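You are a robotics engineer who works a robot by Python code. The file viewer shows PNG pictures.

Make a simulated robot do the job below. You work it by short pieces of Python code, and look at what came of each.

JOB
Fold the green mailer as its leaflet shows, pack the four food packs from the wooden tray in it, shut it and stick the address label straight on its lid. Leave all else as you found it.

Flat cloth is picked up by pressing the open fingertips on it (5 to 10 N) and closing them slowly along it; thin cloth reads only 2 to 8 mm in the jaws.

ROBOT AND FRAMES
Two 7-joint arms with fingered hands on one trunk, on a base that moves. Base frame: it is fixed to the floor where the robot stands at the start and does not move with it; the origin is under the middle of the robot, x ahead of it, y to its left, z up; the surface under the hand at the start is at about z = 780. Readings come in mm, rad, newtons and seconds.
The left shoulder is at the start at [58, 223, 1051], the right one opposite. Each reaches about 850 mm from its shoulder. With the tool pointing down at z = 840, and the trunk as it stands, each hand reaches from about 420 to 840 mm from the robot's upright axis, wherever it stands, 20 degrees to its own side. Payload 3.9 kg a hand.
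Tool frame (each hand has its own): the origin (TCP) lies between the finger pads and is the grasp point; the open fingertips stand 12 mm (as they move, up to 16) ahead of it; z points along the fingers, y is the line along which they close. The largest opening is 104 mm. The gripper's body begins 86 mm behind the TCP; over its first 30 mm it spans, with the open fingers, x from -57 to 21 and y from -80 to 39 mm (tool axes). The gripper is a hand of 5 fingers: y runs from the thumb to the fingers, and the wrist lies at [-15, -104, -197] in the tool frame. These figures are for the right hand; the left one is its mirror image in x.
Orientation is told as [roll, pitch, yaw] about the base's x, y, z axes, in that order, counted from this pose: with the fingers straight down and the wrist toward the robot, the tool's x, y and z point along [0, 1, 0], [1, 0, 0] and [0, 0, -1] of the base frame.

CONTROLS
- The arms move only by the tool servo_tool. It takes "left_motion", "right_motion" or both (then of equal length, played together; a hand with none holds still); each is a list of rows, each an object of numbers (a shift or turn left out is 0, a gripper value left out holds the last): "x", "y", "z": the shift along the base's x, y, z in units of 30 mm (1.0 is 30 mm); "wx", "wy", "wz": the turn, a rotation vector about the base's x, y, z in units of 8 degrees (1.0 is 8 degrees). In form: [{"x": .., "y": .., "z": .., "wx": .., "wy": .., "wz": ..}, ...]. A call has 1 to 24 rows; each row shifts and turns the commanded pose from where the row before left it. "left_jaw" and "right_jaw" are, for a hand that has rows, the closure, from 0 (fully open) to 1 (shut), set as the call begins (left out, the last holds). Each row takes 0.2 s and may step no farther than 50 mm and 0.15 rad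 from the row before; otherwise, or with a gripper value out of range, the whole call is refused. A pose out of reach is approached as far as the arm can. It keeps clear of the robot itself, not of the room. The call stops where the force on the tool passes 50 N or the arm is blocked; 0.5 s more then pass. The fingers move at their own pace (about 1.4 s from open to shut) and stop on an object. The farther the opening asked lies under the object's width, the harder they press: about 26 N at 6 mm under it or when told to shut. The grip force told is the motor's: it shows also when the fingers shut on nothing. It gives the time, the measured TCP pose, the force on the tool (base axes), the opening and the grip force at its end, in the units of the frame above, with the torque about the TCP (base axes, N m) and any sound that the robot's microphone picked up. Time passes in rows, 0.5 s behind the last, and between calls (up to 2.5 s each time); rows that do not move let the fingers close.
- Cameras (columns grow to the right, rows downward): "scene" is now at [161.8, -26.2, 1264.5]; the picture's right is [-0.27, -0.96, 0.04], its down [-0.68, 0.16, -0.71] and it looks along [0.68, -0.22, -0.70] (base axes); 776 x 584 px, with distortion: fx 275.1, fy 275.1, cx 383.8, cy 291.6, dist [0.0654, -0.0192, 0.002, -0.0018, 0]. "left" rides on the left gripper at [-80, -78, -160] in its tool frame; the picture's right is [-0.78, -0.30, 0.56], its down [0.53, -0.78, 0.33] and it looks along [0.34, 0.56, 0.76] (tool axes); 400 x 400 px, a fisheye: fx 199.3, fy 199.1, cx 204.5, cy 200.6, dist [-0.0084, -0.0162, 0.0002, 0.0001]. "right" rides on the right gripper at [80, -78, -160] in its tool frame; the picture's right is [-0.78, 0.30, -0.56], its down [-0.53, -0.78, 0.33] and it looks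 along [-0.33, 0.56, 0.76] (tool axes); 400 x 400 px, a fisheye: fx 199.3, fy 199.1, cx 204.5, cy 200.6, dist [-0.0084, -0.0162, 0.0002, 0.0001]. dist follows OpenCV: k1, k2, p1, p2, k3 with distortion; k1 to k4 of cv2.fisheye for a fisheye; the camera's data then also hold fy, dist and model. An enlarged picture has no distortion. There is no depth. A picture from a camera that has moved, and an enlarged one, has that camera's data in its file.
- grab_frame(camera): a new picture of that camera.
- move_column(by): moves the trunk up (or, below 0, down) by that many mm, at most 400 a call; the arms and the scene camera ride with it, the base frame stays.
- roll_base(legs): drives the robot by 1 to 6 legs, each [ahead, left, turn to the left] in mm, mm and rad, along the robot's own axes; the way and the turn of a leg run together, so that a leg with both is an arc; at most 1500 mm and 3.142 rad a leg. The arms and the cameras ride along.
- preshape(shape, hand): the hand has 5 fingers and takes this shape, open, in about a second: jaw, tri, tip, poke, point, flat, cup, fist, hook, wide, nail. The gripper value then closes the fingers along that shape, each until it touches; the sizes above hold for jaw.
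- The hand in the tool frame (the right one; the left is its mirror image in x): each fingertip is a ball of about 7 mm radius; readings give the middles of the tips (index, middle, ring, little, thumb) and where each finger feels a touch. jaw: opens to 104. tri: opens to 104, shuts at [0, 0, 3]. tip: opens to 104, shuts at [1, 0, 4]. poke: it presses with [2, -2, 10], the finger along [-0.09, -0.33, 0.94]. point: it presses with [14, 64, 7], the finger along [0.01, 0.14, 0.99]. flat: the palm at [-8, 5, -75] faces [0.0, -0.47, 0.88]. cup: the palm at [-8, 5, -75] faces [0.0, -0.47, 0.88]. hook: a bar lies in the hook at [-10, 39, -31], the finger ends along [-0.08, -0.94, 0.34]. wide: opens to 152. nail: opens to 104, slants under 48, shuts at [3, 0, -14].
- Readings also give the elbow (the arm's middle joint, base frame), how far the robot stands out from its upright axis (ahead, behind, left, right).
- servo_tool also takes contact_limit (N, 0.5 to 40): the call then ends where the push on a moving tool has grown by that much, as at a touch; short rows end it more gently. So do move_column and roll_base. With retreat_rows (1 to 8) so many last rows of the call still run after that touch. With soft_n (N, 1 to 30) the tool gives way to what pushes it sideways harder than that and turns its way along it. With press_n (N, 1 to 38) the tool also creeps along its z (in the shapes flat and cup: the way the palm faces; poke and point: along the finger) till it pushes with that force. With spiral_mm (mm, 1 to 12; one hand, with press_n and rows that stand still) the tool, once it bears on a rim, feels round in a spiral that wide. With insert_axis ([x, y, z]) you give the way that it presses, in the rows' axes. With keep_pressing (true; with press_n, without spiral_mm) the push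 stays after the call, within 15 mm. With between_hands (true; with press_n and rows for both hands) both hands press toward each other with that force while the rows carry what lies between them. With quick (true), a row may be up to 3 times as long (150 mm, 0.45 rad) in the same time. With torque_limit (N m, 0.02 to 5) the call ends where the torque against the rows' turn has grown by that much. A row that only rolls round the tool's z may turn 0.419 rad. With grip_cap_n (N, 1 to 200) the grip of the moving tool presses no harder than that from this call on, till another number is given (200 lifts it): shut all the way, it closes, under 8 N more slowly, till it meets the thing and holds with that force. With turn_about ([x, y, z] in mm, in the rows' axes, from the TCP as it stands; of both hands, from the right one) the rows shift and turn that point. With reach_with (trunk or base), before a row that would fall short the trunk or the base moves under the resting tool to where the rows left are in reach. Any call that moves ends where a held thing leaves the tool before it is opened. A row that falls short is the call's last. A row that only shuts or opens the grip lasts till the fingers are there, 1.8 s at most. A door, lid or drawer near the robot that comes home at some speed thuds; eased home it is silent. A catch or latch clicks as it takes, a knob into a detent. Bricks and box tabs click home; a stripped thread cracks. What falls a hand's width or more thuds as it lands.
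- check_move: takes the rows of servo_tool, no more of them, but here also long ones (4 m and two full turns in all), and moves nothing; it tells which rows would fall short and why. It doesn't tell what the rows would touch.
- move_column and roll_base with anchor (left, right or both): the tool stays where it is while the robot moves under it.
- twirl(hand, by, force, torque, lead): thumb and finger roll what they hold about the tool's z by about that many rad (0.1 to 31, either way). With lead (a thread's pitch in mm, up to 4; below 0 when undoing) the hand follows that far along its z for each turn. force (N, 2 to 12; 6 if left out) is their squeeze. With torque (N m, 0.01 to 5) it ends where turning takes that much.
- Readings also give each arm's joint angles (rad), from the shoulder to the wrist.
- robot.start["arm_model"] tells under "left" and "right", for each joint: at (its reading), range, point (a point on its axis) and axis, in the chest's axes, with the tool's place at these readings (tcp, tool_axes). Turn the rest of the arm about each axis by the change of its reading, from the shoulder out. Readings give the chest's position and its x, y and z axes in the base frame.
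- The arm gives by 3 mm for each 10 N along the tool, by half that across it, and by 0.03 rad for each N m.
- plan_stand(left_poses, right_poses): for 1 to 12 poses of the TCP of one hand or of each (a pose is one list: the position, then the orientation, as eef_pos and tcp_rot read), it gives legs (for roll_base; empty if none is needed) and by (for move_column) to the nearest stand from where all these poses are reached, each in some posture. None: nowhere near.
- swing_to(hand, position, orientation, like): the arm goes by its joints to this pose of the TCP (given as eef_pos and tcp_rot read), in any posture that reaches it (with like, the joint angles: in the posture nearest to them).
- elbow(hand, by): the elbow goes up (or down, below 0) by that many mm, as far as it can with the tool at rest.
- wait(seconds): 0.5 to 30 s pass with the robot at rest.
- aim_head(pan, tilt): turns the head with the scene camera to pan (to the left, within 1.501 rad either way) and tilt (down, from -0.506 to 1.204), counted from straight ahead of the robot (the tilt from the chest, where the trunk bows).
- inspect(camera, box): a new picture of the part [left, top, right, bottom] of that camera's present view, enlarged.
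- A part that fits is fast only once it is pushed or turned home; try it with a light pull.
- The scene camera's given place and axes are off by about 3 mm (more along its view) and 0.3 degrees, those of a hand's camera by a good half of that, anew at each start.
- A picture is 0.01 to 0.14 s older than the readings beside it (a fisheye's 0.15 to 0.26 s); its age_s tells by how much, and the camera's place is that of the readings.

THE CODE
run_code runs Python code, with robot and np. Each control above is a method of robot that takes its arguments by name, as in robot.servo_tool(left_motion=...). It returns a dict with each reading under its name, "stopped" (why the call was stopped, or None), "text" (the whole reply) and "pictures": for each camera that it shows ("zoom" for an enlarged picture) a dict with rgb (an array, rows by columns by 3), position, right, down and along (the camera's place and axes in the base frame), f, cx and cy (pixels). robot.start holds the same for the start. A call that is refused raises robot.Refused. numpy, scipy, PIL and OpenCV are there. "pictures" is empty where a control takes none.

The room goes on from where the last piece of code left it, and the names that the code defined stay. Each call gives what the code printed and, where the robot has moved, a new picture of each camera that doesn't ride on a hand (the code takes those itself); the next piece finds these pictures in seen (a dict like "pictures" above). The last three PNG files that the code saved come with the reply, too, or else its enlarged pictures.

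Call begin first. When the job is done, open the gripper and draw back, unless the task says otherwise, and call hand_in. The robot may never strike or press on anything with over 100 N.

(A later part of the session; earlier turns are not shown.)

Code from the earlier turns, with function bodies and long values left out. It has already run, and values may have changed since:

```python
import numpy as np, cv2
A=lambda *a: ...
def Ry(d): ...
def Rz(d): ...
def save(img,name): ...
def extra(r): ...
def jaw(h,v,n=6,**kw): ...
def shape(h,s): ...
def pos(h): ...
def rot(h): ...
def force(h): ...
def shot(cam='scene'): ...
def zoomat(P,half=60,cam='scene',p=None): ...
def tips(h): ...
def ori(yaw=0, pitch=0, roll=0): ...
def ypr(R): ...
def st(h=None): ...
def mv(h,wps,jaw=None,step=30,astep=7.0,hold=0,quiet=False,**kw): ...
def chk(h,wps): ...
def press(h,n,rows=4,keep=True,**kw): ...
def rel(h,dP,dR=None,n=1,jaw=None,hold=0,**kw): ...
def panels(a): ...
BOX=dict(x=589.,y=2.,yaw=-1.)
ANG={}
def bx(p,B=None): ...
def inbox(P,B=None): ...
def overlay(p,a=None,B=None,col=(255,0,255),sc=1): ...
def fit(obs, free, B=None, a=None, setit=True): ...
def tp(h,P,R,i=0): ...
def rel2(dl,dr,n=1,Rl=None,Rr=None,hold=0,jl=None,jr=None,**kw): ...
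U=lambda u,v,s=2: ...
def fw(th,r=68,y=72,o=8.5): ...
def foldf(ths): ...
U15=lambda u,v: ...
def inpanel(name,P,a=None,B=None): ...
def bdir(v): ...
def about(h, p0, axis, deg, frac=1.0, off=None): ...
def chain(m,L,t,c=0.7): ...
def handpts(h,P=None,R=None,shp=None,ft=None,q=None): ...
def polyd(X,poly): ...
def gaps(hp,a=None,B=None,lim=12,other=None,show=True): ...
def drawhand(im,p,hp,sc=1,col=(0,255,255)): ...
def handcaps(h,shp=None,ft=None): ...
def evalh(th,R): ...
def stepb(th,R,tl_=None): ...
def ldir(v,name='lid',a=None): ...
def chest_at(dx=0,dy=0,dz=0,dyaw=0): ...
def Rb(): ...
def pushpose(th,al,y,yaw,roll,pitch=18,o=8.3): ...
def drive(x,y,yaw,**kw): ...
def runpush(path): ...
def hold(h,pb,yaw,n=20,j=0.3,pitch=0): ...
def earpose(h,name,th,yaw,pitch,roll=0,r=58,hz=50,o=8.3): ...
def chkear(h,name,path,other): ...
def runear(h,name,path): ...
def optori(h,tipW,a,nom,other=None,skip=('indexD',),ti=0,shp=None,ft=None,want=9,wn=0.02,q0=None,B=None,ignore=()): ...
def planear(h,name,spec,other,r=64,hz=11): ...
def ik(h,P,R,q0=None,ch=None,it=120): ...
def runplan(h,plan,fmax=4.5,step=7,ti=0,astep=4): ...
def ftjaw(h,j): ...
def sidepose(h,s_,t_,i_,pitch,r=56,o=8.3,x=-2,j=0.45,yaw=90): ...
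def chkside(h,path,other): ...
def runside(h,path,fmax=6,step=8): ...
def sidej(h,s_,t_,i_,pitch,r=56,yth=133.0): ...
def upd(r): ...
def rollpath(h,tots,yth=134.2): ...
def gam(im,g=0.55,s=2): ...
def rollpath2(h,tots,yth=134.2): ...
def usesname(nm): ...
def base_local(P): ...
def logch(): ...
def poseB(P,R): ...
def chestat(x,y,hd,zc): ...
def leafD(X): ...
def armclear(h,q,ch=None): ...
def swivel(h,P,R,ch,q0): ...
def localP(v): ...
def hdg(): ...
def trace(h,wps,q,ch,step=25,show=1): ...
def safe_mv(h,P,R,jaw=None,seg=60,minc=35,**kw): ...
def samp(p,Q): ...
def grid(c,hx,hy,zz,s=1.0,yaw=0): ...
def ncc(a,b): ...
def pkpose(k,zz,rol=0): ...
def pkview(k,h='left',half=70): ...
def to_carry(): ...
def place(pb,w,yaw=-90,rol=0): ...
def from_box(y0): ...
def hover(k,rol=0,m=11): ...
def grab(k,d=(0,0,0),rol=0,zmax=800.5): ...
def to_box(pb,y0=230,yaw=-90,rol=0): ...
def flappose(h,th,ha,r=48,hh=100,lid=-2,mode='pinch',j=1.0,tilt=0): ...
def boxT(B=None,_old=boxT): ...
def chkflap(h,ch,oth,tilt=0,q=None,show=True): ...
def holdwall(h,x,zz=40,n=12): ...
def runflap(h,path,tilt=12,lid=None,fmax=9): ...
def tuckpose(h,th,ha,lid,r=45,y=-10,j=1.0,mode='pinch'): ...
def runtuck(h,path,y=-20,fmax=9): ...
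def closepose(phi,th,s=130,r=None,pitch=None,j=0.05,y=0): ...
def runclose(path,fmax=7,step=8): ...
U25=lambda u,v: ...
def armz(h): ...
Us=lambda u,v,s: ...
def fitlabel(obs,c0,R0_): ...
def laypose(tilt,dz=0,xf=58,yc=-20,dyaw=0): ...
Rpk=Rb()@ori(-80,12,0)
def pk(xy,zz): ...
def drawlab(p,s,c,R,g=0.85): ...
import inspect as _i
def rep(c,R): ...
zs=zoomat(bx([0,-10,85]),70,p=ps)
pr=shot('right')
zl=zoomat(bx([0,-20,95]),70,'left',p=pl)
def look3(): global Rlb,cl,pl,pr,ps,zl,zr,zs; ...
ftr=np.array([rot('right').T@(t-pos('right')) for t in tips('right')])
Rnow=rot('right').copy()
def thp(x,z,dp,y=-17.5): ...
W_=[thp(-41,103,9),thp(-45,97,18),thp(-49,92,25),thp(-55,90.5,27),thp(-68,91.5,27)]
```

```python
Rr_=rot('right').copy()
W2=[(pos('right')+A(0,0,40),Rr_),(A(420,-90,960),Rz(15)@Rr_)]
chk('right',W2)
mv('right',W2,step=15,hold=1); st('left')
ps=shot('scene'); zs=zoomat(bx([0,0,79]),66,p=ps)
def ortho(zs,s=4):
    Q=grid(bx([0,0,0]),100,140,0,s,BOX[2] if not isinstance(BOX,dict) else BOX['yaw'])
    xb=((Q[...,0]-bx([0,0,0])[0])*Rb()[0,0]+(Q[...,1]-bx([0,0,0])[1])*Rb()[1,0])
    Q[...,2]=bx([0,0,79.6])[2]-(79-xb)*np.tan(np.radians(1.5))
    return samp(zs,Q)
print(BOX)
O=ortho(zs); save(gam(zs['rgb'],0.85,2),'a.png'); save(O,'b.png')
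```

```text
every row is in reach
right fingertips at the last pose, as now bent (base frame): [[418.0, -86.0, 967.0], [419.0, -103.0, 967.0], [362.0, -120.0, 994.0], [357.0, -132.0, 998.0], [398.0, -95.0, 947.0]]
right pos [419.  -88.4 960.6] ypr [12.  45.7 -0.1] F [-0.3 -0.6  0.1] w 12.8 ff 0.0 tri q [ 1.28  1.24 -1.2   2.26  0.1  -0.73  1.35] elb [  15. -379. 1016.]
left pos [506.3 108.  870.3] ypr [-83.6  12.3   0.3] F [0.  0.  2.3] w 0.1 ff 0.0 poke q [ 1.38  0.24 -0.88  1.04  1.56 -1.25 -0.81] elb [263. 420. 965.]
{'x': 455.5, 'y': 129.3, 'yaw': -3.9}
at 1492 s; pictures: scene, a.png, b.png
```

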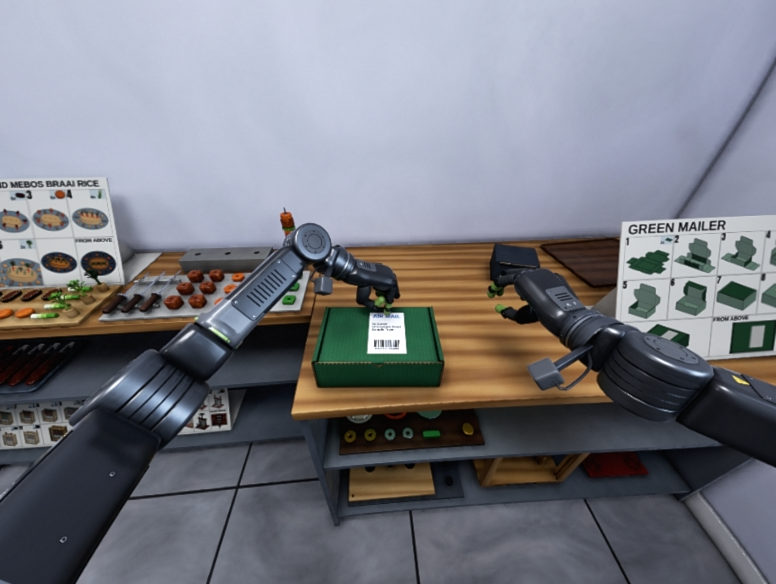

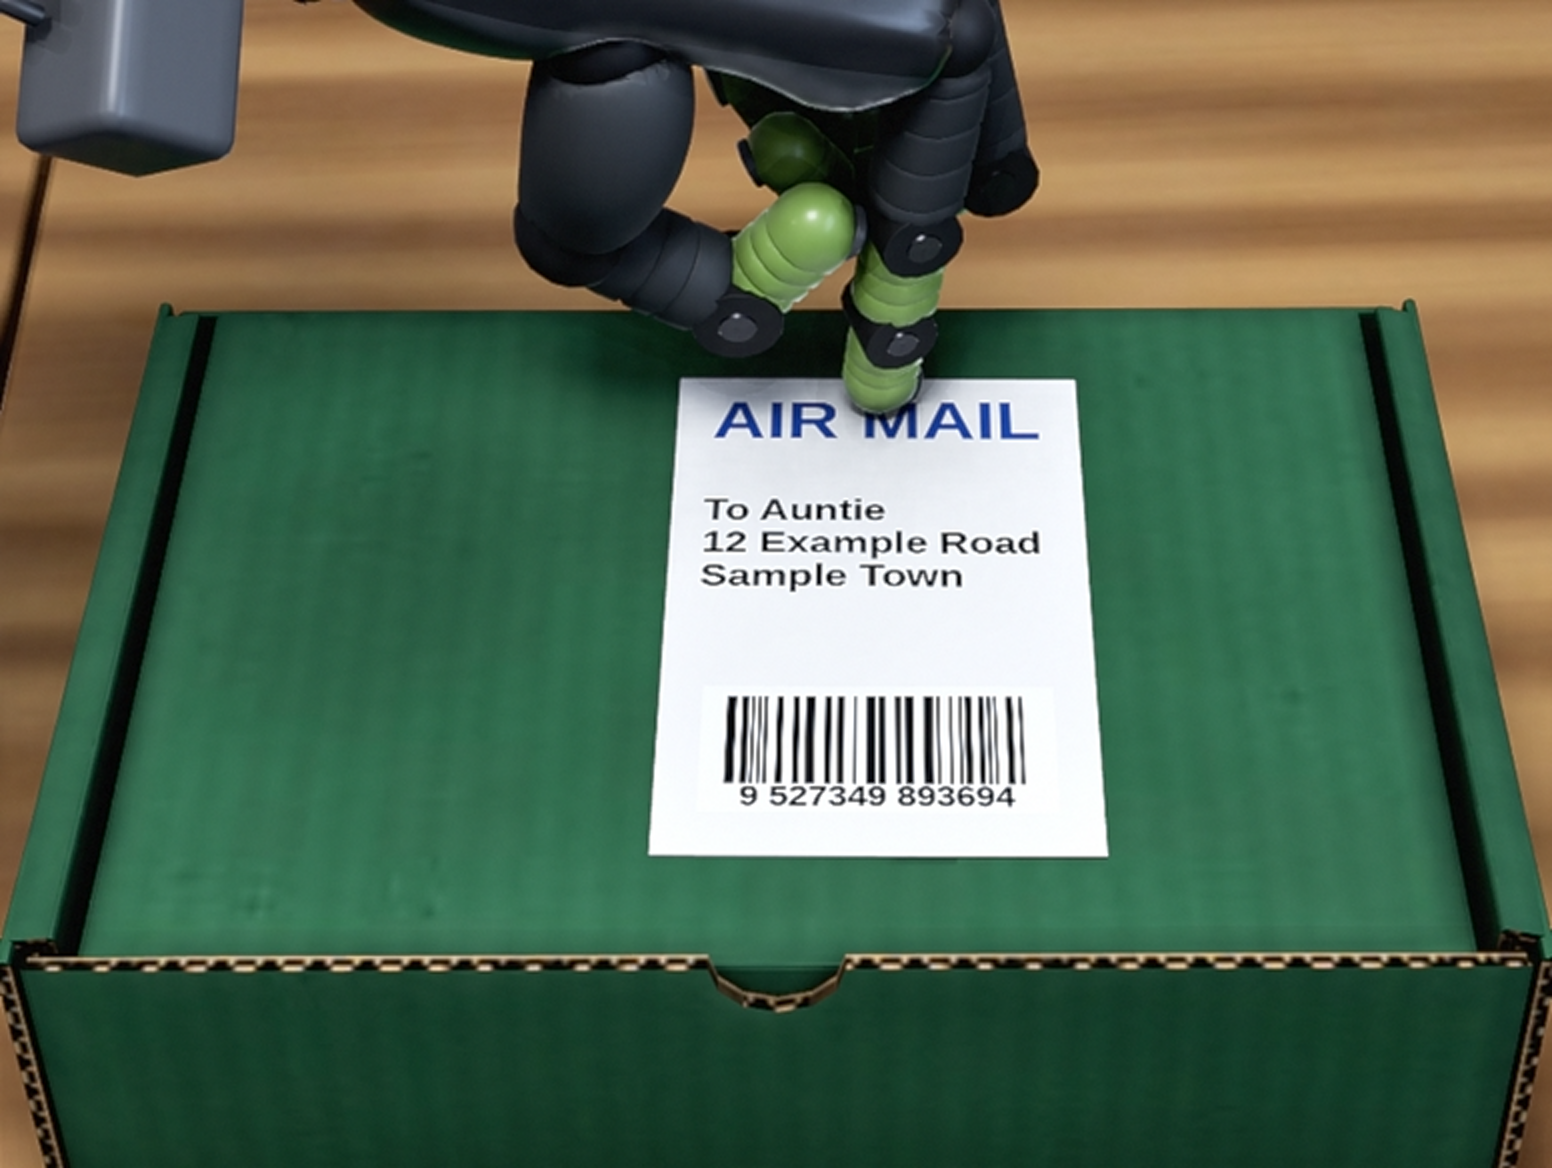

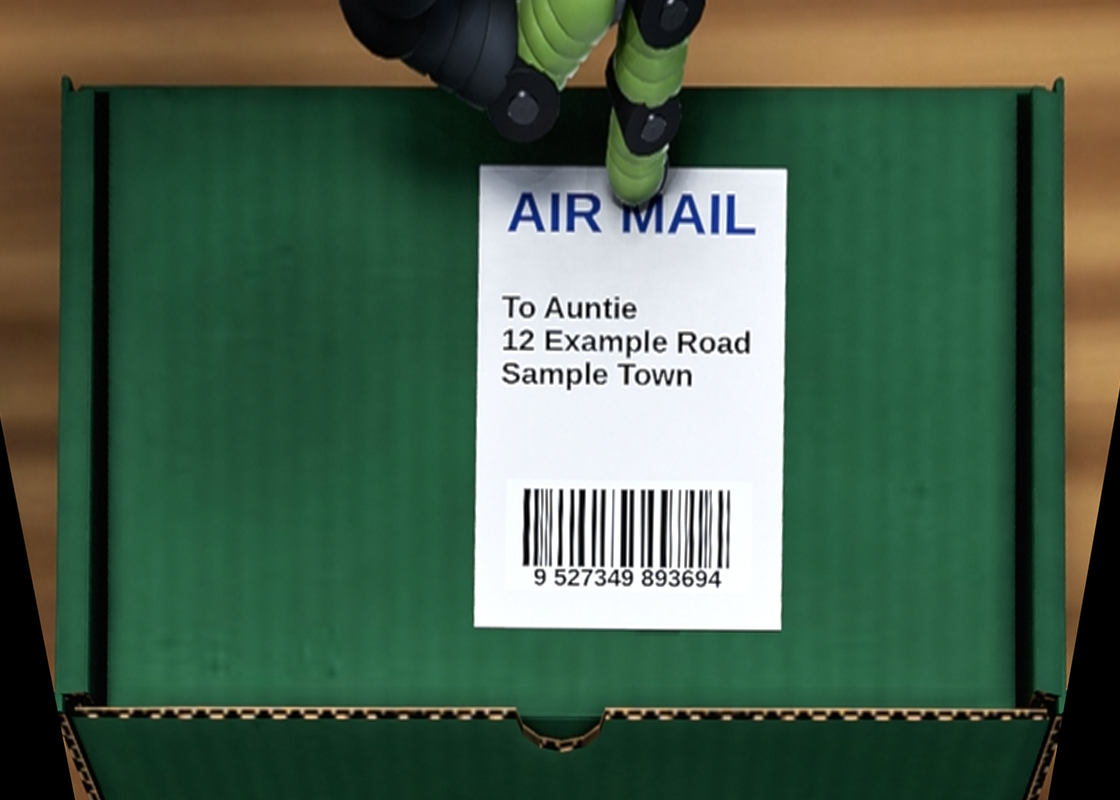

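```python
def lidz(x): return 79.6-(79-x)*np.tan(np.radians(1.5))
def dab(x,y,n=7,rows=4):
    t=inbox(tips('left')[0]); 
    up=lidz(max(x,t[0]))+7.8+7
    mv('left',[(pos('left')+A(0,0,max(0,up-t[2])),Rpk),(pk((x,y),up),Rpk),(pk((x,y),lidz(x)+7.8+1.5),Rpk)],step=8,quiet=True,hold=1)
    r=upd(robot.servo_tool(left_motion=[dict(x=0.)]*rows,press_n=n,insert_axis=[0,0,-1])); extra(r)
    if r['stopped']: print('STOPPED',r['stopped'])
    print((x,y),'tip',inbox(tips('left')[0]).round(1),'F',force('left').round(1)); return r
r=press('left',7,rows=4,keep=False,insert_axis=[0,0,-1]); print(r['text'][:1500])
for x in (25,0,-25,-48): r=dab(x,-17.6)
ps=shot('scene'); zs=zoomat(bx([0,0,79]),66,p=ps); save(ortho(zs),'b.png')
```

```text
left pos [506.5 107.4 870.3] ypr [-83.6  12.5   0.4] F [-0.1  1.   8.2] w 0.1 ff 0.0 poke q [ 1.38  0.24 -0.88  1.04  1.56 -1.25 -0.81] elb [262. 418. 963.]
time_s: 1492.8
left_eef_pos: [529.0, 83.0, 870.3]
left_tcp_rot: [0.007, -0.219, -1.65]
left_wrist_force: [0.1, 1.0, 8.2]
left_mean force: [-0.58, -0.03, 5.34]
left_ft_torque: [-0.08, 0.04, 0.03]
left_width: 0.1
left_finger_force: 0.0
left_shape: poke
left_fingertips: [[-1.8, 1.1, 2.5], [9.3, -3.9, -46.9], [24.9, -6.9, -54.9], [36.7, -8.4, -61.2], [-6.6, -2.9, -40.6]]
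left_touch: [[-5.0, 3.7, 11.3], -, -, -, -]
left_joint angles: [1.379, 0.237, -0.881, 1.038, 1.56, -1.246, -0.813]
left_elbow: [347.6, 434.4, 962.8]
right_eef_pos: [405.9, -92.6, 960.6]
right_tcp_rot: [-0.003, -0.798, 0.022]
right_wrist_force: [-0.2, 0.0, 0.1]
right_mean force: [0.13, -0.11, -0.05]
right_ft_torque: [0.03, 0.0, 0.02]
right_width: 12.8
right_finger_force: 0.0
right_shape: tri
right_fingertips: [[8.3, 13.7, 3.7], [-9.4, 13.7, 4.0], [-26.2, -7.1, -55.9], [-35.3, -8.1, -61.7], [0.4, -14.7, 3.0]]
right_joint angles: [1.283, 1.237, -1.206, 2.258, 0.099, -0.726, 1.354]
right_elbow: [-45.1, -301.3, 1015.8]
left joints allow a turn about the tool's z of: [0.524, -2.967]
trunk travel left (down, up): [-184.0, 207.0]
robot x, y, heading: [-75.1, 257.4, -0.26]
stands out: [690.0, 421.0, 364.0, 598.0]
chest position: [-59.6, 248.9, 1066.1]
chest axes: [[0.9542, -0.2561, -0.1549], [0.2594, 0.9658, 0.0012], [0.1493, -0.0413, 0.9879]]
head pan, tilt: [-0.002, 0.501]
(25, -17.6) tip [ 26.7 -18.3  84.1] F [-0.2  2.4  8.4]
(0, -17.6) tip [ -0.3 -16.9  85.8] F [-1.   0.7  6.3]
(-25, -17.6) tip [-22.7 -18.2  82.8] F [-0.6  0.2  6.9]
(-48, -17.6) tip [-48.3 -15.7  81.6] F [-1.6  0.3  8. ]
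at 1505 s; pictures: scene, b.png
```

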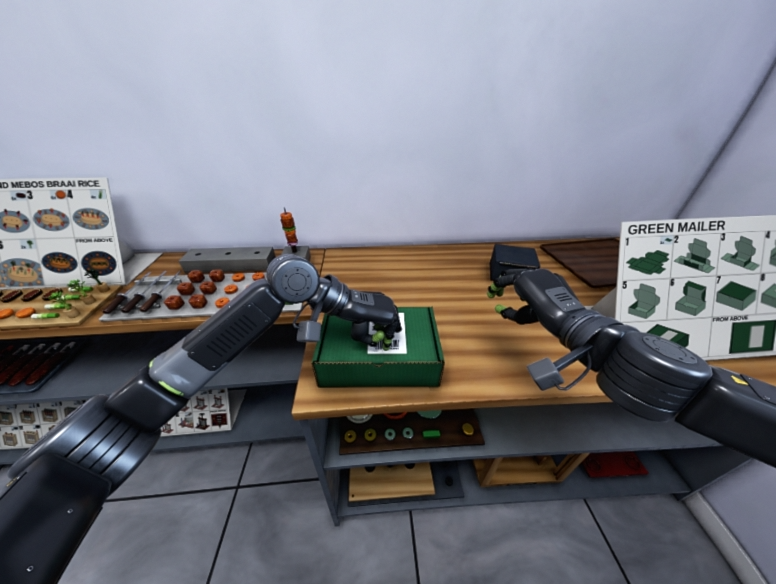

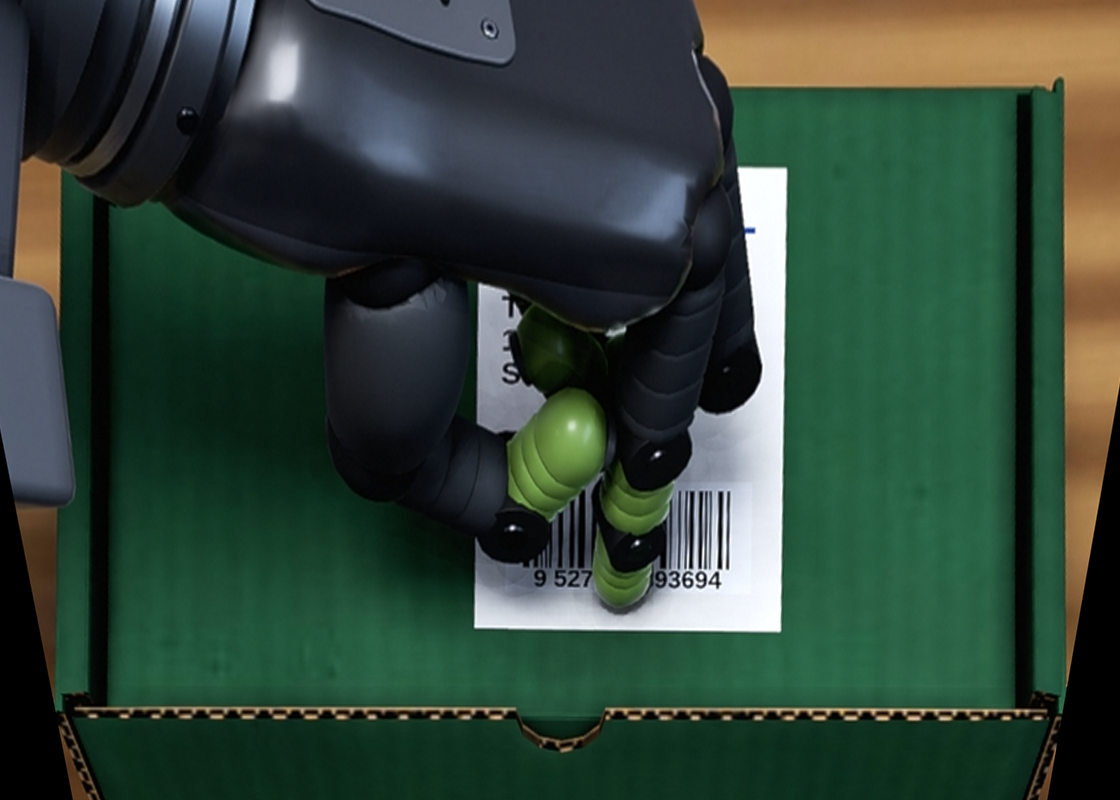

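```python
for x in (-48,-25,0,25,49): r=dab(x,-47,rows=5)
for x in (49,25,0,-25,-48): r=dab(x,11.5,rows=5)
ps=shot('scene'); zs=zoomat(bx([0,0,79]),66,p=ps); save(ortho(zs),'b.png')
```

```text
(-48, -47) tip [-46.4 -50.4  82.3] F [-0.3 -2.   6.9]
(-25, -47) tip [-25.1 -43.2  82.4] F [-0.4  2.   7.3]
(0, -47) tip [  1.4 -48.   85.8] F [ 0.  -1.7  7.8]
(25, -47) tip [ 25.7 -45.8  86.1] F [-0.3  0.   7.7]
(49, -47) tip [ 49.5 -46.6  85.7] F [-2.3  1.5  5.3]
(49, 11.5) tip [49.3 13.1 86. ] F [-1.9  0.7  6.3]
(25, 11.5) tip [26.7 12.1 83.1] F [ 0.3 -1.   6.8]
(0, 11.5) tip [ 1.1 13.1 85.1] F [-0.7  0.5  7.6]
(-25, 11.5) tip [-24.3  10.4  84. ] F [ 0.1 -1.   7.8]
(-48, 11.5) tip [-45.8  11.3  83.4] F [-0.3 -0.6  7.8]
at 1536 s; pictures: scene, b.png
```

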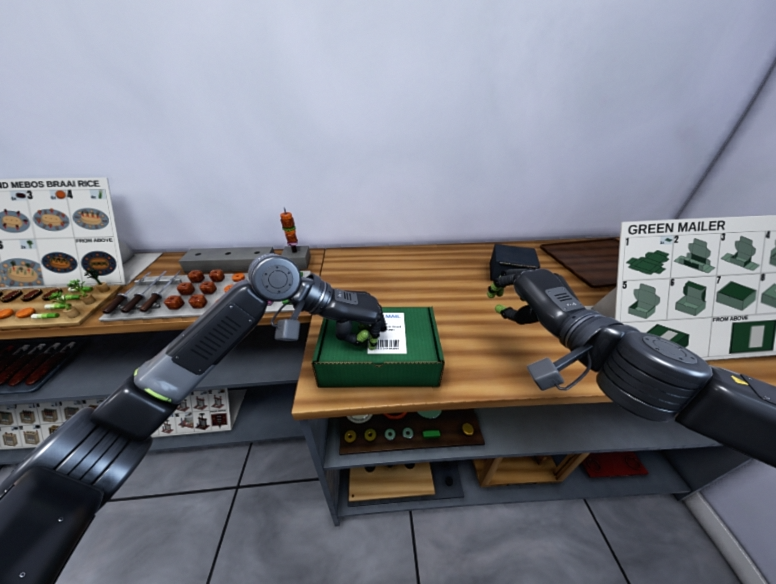

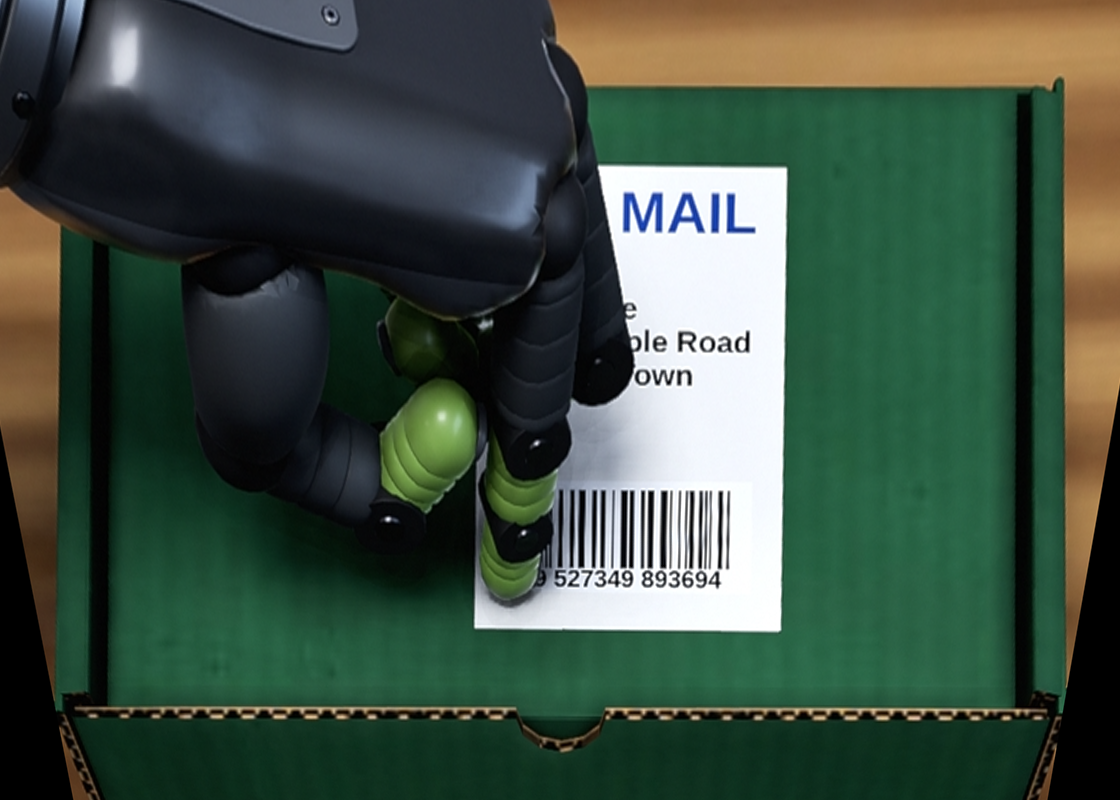

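```python
for x in (-37,-12,12,37): r=dab(x,-3,rows=5)
for x in (37,12,-12,-37): r=dab(x,-32,rows=5)
r=dab(-10,-17.6,n=9,rows=10)
ps=shot('scene'); zs=zoomat(bx([0,0,79]),66,p=ps); O1=ortho(zs); save(O1,'a.png')
r=upd(robot.servo_tool(left_motion=[dict(x=0.)]*5,press_n=2.5,insert_axis=[0,0,-1])); st('left')
t0=inbox(tips('left')[0])
for i in range(3):
    r=rel('left',Rb()@A(2,0,0),n=3,press_n=2.5,insert_axis=[0,0,-1]); print((inbox(tips('left')[0])-t0).round(1),force('left').round(1))
ps=shot('scene'); zs=zoomat(bx([0,0,79]),66,p=ps); O2=ortho(zs); save(O2,'b.png')
```

```text
(-37, -3) tip [-37.1  -3.3  82.5] F [ 0.7 -1.2  6.2]
(-12, -3) tip [-11.   -3.2  83.9] F [-0.3  0.6  7. ]
(12, -3) tip [14.  -1.3 82.1] F [ 0.1 -0.6  5.9]
(37, -3) tip [38.2 -2.5 85.6] F [0.2 0.2 6.5]
(37, -32) tip [ 39.1 -32.7  85.5] F [0.6 0.5 6.3]
(12, -32) tip [ 10.9 -31.7  85.9] F [-0.4 -0.3  7.3]
(-12, -32) tip [-11.2 -31.1  84.3] F [-0.6  0.3  7.1]
(-37, -32) tip [-37.1 -29.8  83.4] F [ 0.2 -1.3  6.3]
(-10, -17.6) tip [ -9.3 -17.1  84.8] F [-0.7  0.9  9.3]
left pos [447.4 113.5 869.1] ypr [-84.2  11.9  -0.1] F [-0.9  1.3  2.9] w 0.1 ff 0.0 poke q [ 1.23  0.31 -0.78  1.38  1.43 -1.32 -0.62] elb [239. 446. 923.]
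[2.5 1.4 0.1] [-0.9 -0.4  2.7]
[ 1.6  7.1 -0.2] [-1.1  0.2  1.8]
[ 5.7  5.  -1. ] [-0.1 -0.7  2.5]
at 1569 s; pictures: scene, a.png, b.png
```

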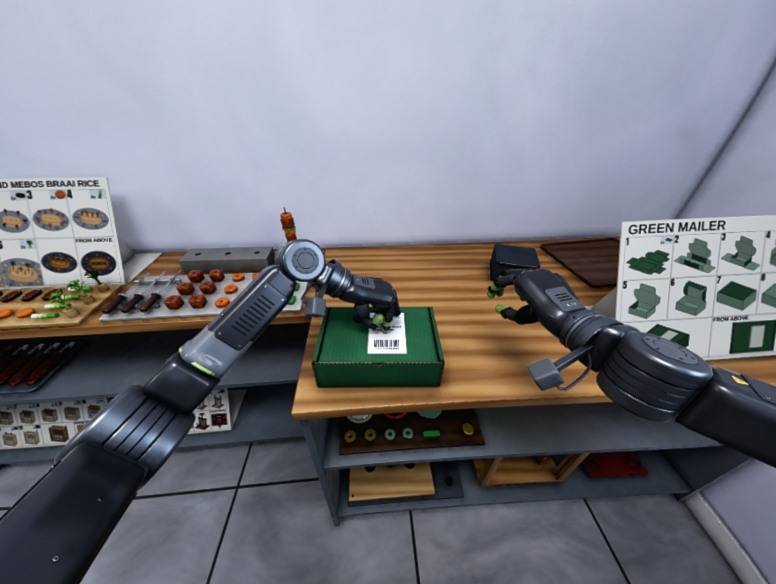

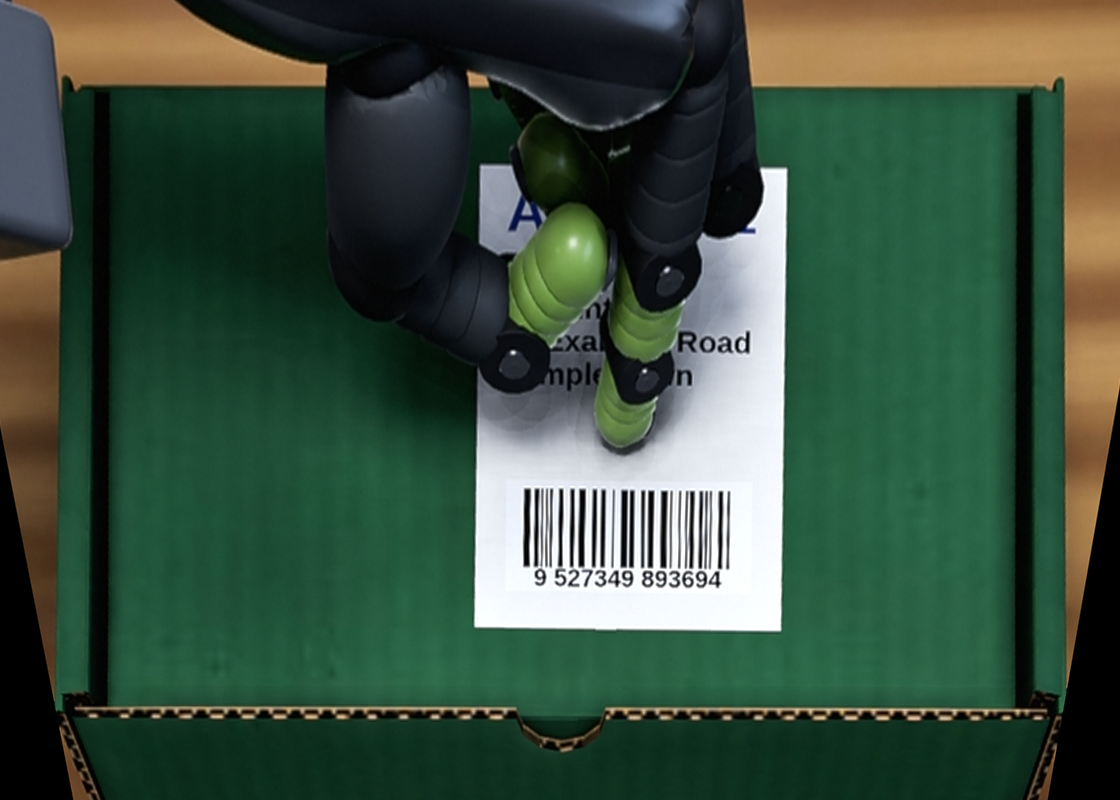

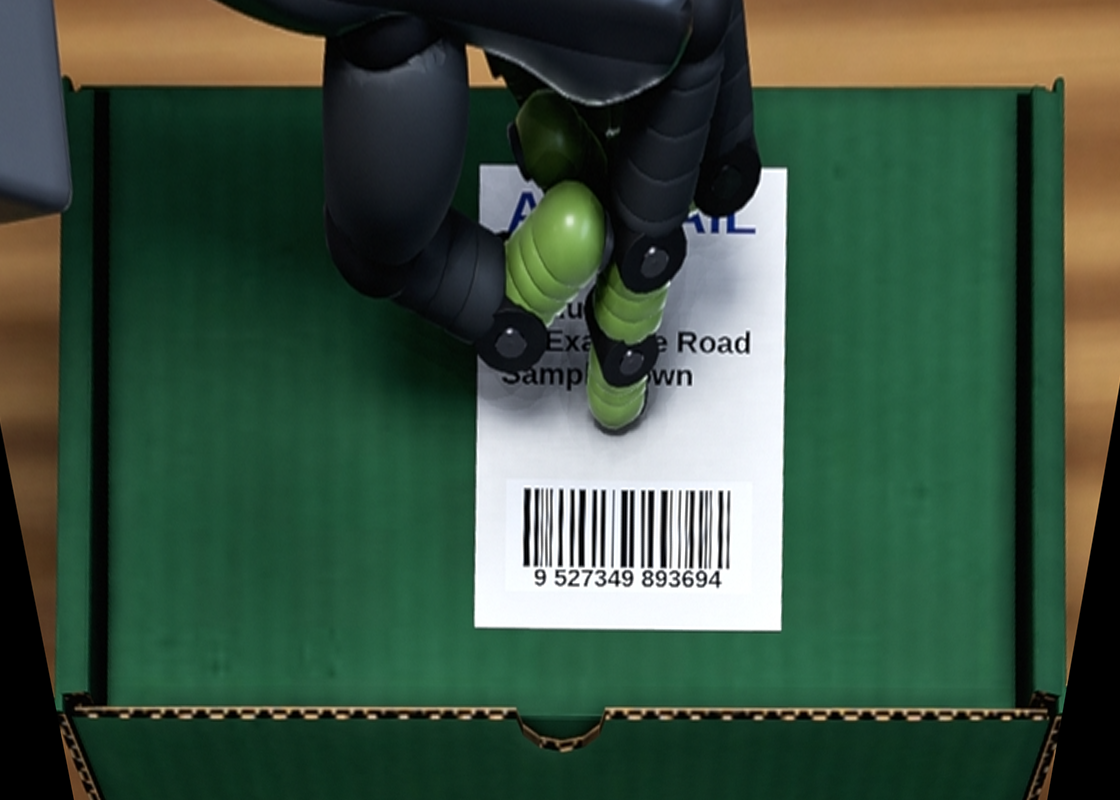

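```python
def stroke(p0,p1,n=4,step=5):
    dab(p0[0],p0[1],n=n,rows=3)
    d=bx([p1[0],p1[1],lidz(p1[0])])-bx([p0[0],p0[1],lidz(p0[0])]); k=min(24,int(np.ceil(np.linalg.norm(d)/step)))
    r=rel('left',d,n=k,press_n=n,insert_axis=[0,0,-1]); print('  end',inbox(tips('left')[0]).round(1),force('left').round(1))
def meas():
    global ps,zs,O
    ps=shot('scene'); zs=zoomat(bx([0,0,79]),66,p=ps); O=ortho(zs); return O
stroke((-48,-17.6),(49,-17.6))
save(meas(),'a.png')
```

```text
(-48, -17.6) tip [-47.4 -17.9  84. ] F [ 0.7 -0.3  3.9]
  end [ 48.1 -17.   86.9] [-2.2  1.   5.1]
at 1577 s; pictures: scene, a.png
```

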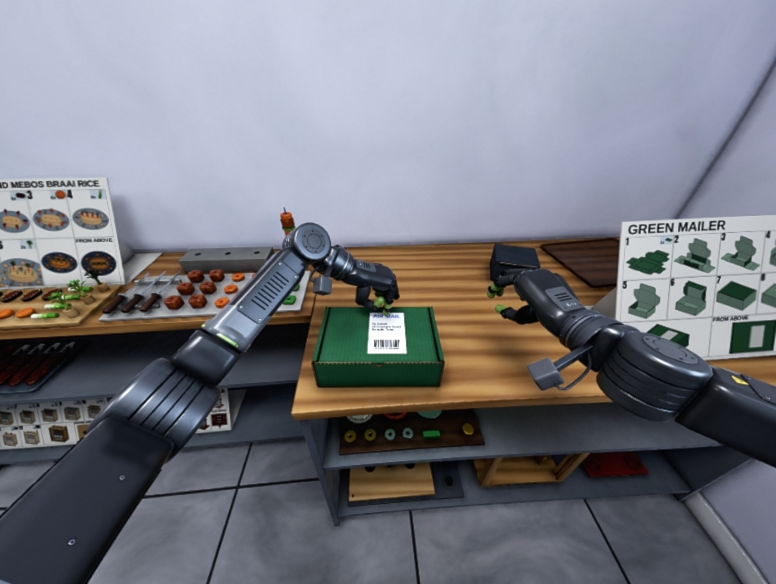

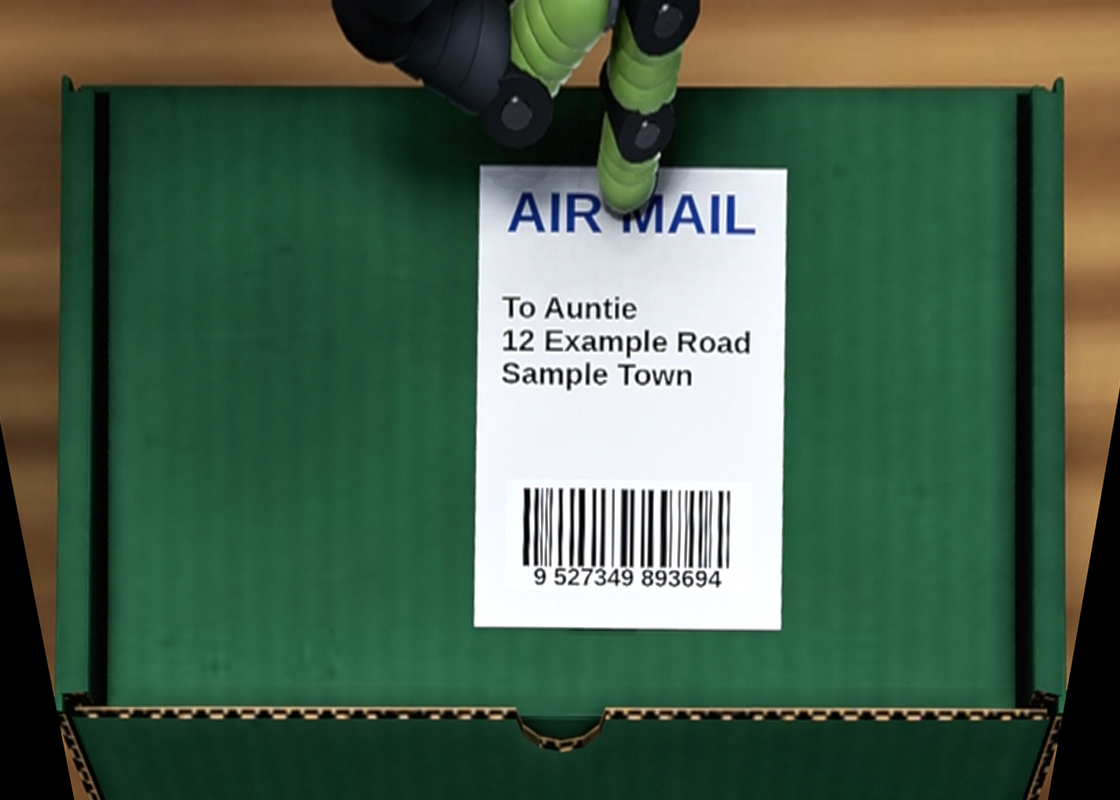

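```python
for y in (-7.5,2.5,12.5,-28,-38,-48):
    stroke((-50,y),(52,y))
save(meas(),'a.png')
```

```text
(-50, -7.5) tip [-47.4  -6.2  83.7] F [ 0.5 -0.7  3.2]
  end [53.4 -1.4 86.8] [-0.1  1.   2.7]
(-50, 2.5) tip [-48.7   3.   82.4] F [ 1.5 -1.3  4.7]
  end [51.3  3.6 86.9] [-2.2 -0.   3. ]
(-50, 12.5) tip [-46.   11.5  82.6] F [0.3 0.5 4.5]
  end [54.5 12.7 85.4] [-1.8  1.1  4.7]
(-50, -28) tip [-50.1 -27.5  83.4] F [1.2 0.1 5.4]
  end [ 50.6 -22.8  87.1] [-0.1 -1.5  2.1]
(-50, -38) tip [-49.8 -35.4  83.6] F [-0.5 -1.2  5.3]
  end [ 50.1 -33.3  87.1] [-0.9 -0.2  3.9]
(-50, -48) tip [-48.7 -47.1  83.8] F [-0.2  0.9  4.9]
  end [ 53.9 -47.3  86.1] [-0.   0.2  3.6]
at 1634 s; pictures: scene, a.png
```

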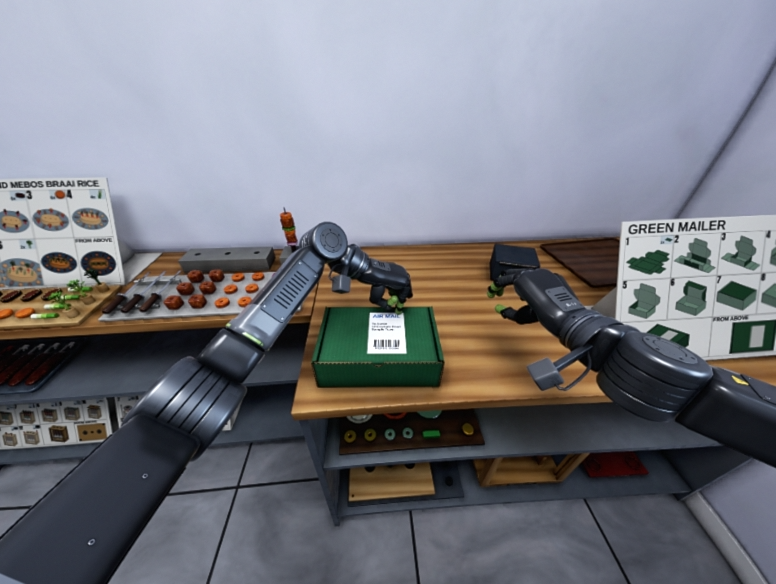

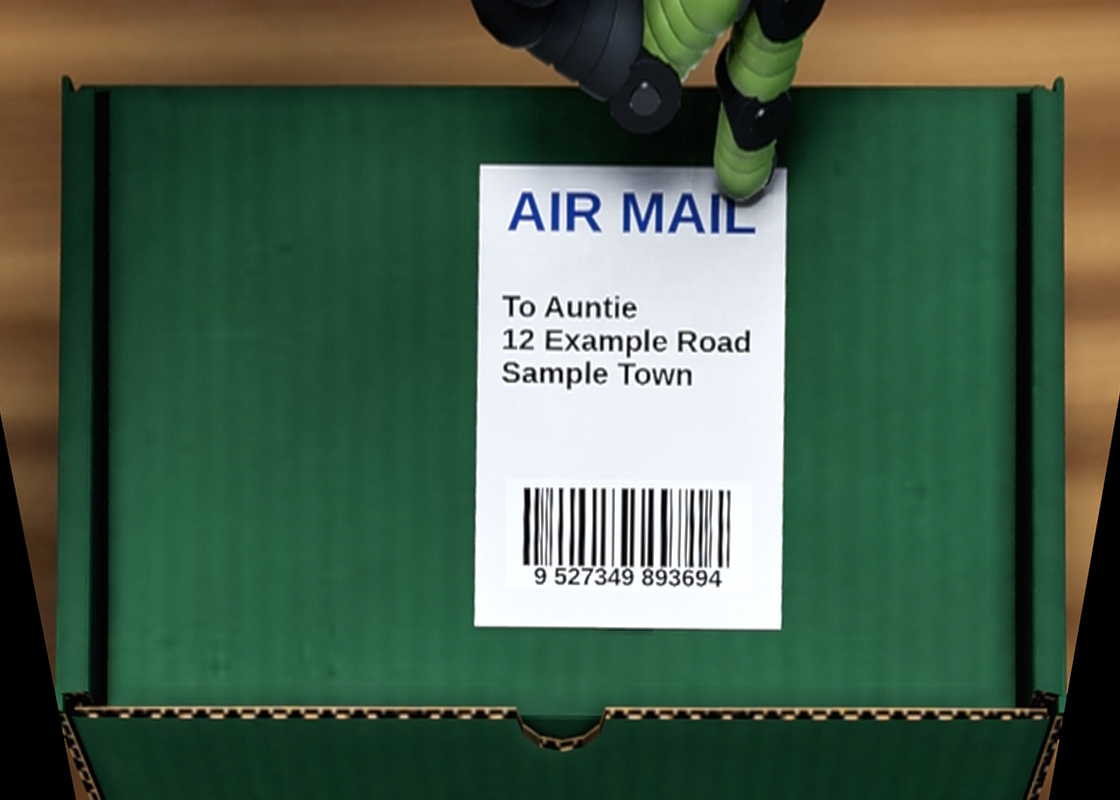

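```python
mv('left',[(pos('left')+A(0,0,20),Rpk)],step=7,quiet=True)
WL=[(pos('left')+A(0,0,80),Rpk),(A(450,260,1010),Rb()@ori(-45,30,0))]
chk('left',WL)
mv('left',WL,step=20,hold=1)
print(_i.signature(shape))
for h in ('left','right'):
    upd(robot.preshape(shape='jaw',hand=h))
    jaw(h,0,n=4,grip_cap_n=200)
r=upd(robot.wait(seconds=10)); extra(r); st()
O=meas(); save(gam(zs['rgb'],0.85,2),'a.png'); save(O,'b.png')
pl=shot('left'); pr=shot('right')
zr=zoomat(bx([0,0,50]),90,'right',p=pr); zl=zoomat(bx([0,0,50]),90,'left',p=pl)
save(np.hstack([gam(zl['rgb'],0.7,2),gam(zr['rgb'],0.7,2)]),'c.png')
```

```text
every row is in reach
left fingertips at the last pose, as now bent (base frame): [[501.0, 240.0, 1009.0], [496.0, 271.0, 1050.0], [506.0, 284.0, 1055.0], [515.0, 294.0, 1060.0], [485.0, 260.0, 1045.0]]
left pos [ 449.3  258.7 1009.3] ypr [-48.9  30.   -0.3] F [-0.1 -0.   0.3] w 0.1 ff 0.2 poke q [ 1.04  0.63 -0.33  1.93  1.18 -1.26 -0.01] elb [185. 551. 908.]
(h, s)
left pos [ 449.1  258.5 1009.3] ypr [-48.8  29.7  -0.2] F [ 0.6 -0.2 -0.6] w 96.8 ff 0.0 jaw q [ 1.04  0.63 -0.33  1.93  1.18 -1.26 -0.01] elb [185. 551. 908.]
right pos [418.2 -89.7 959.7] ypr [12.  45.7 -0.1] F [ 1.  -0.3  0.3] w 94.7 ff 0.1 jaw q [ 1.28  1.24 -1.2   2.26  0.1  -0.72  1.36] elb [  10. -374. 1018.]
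at 1655 s; pictures: scene, a.png, b.png, c.png
```

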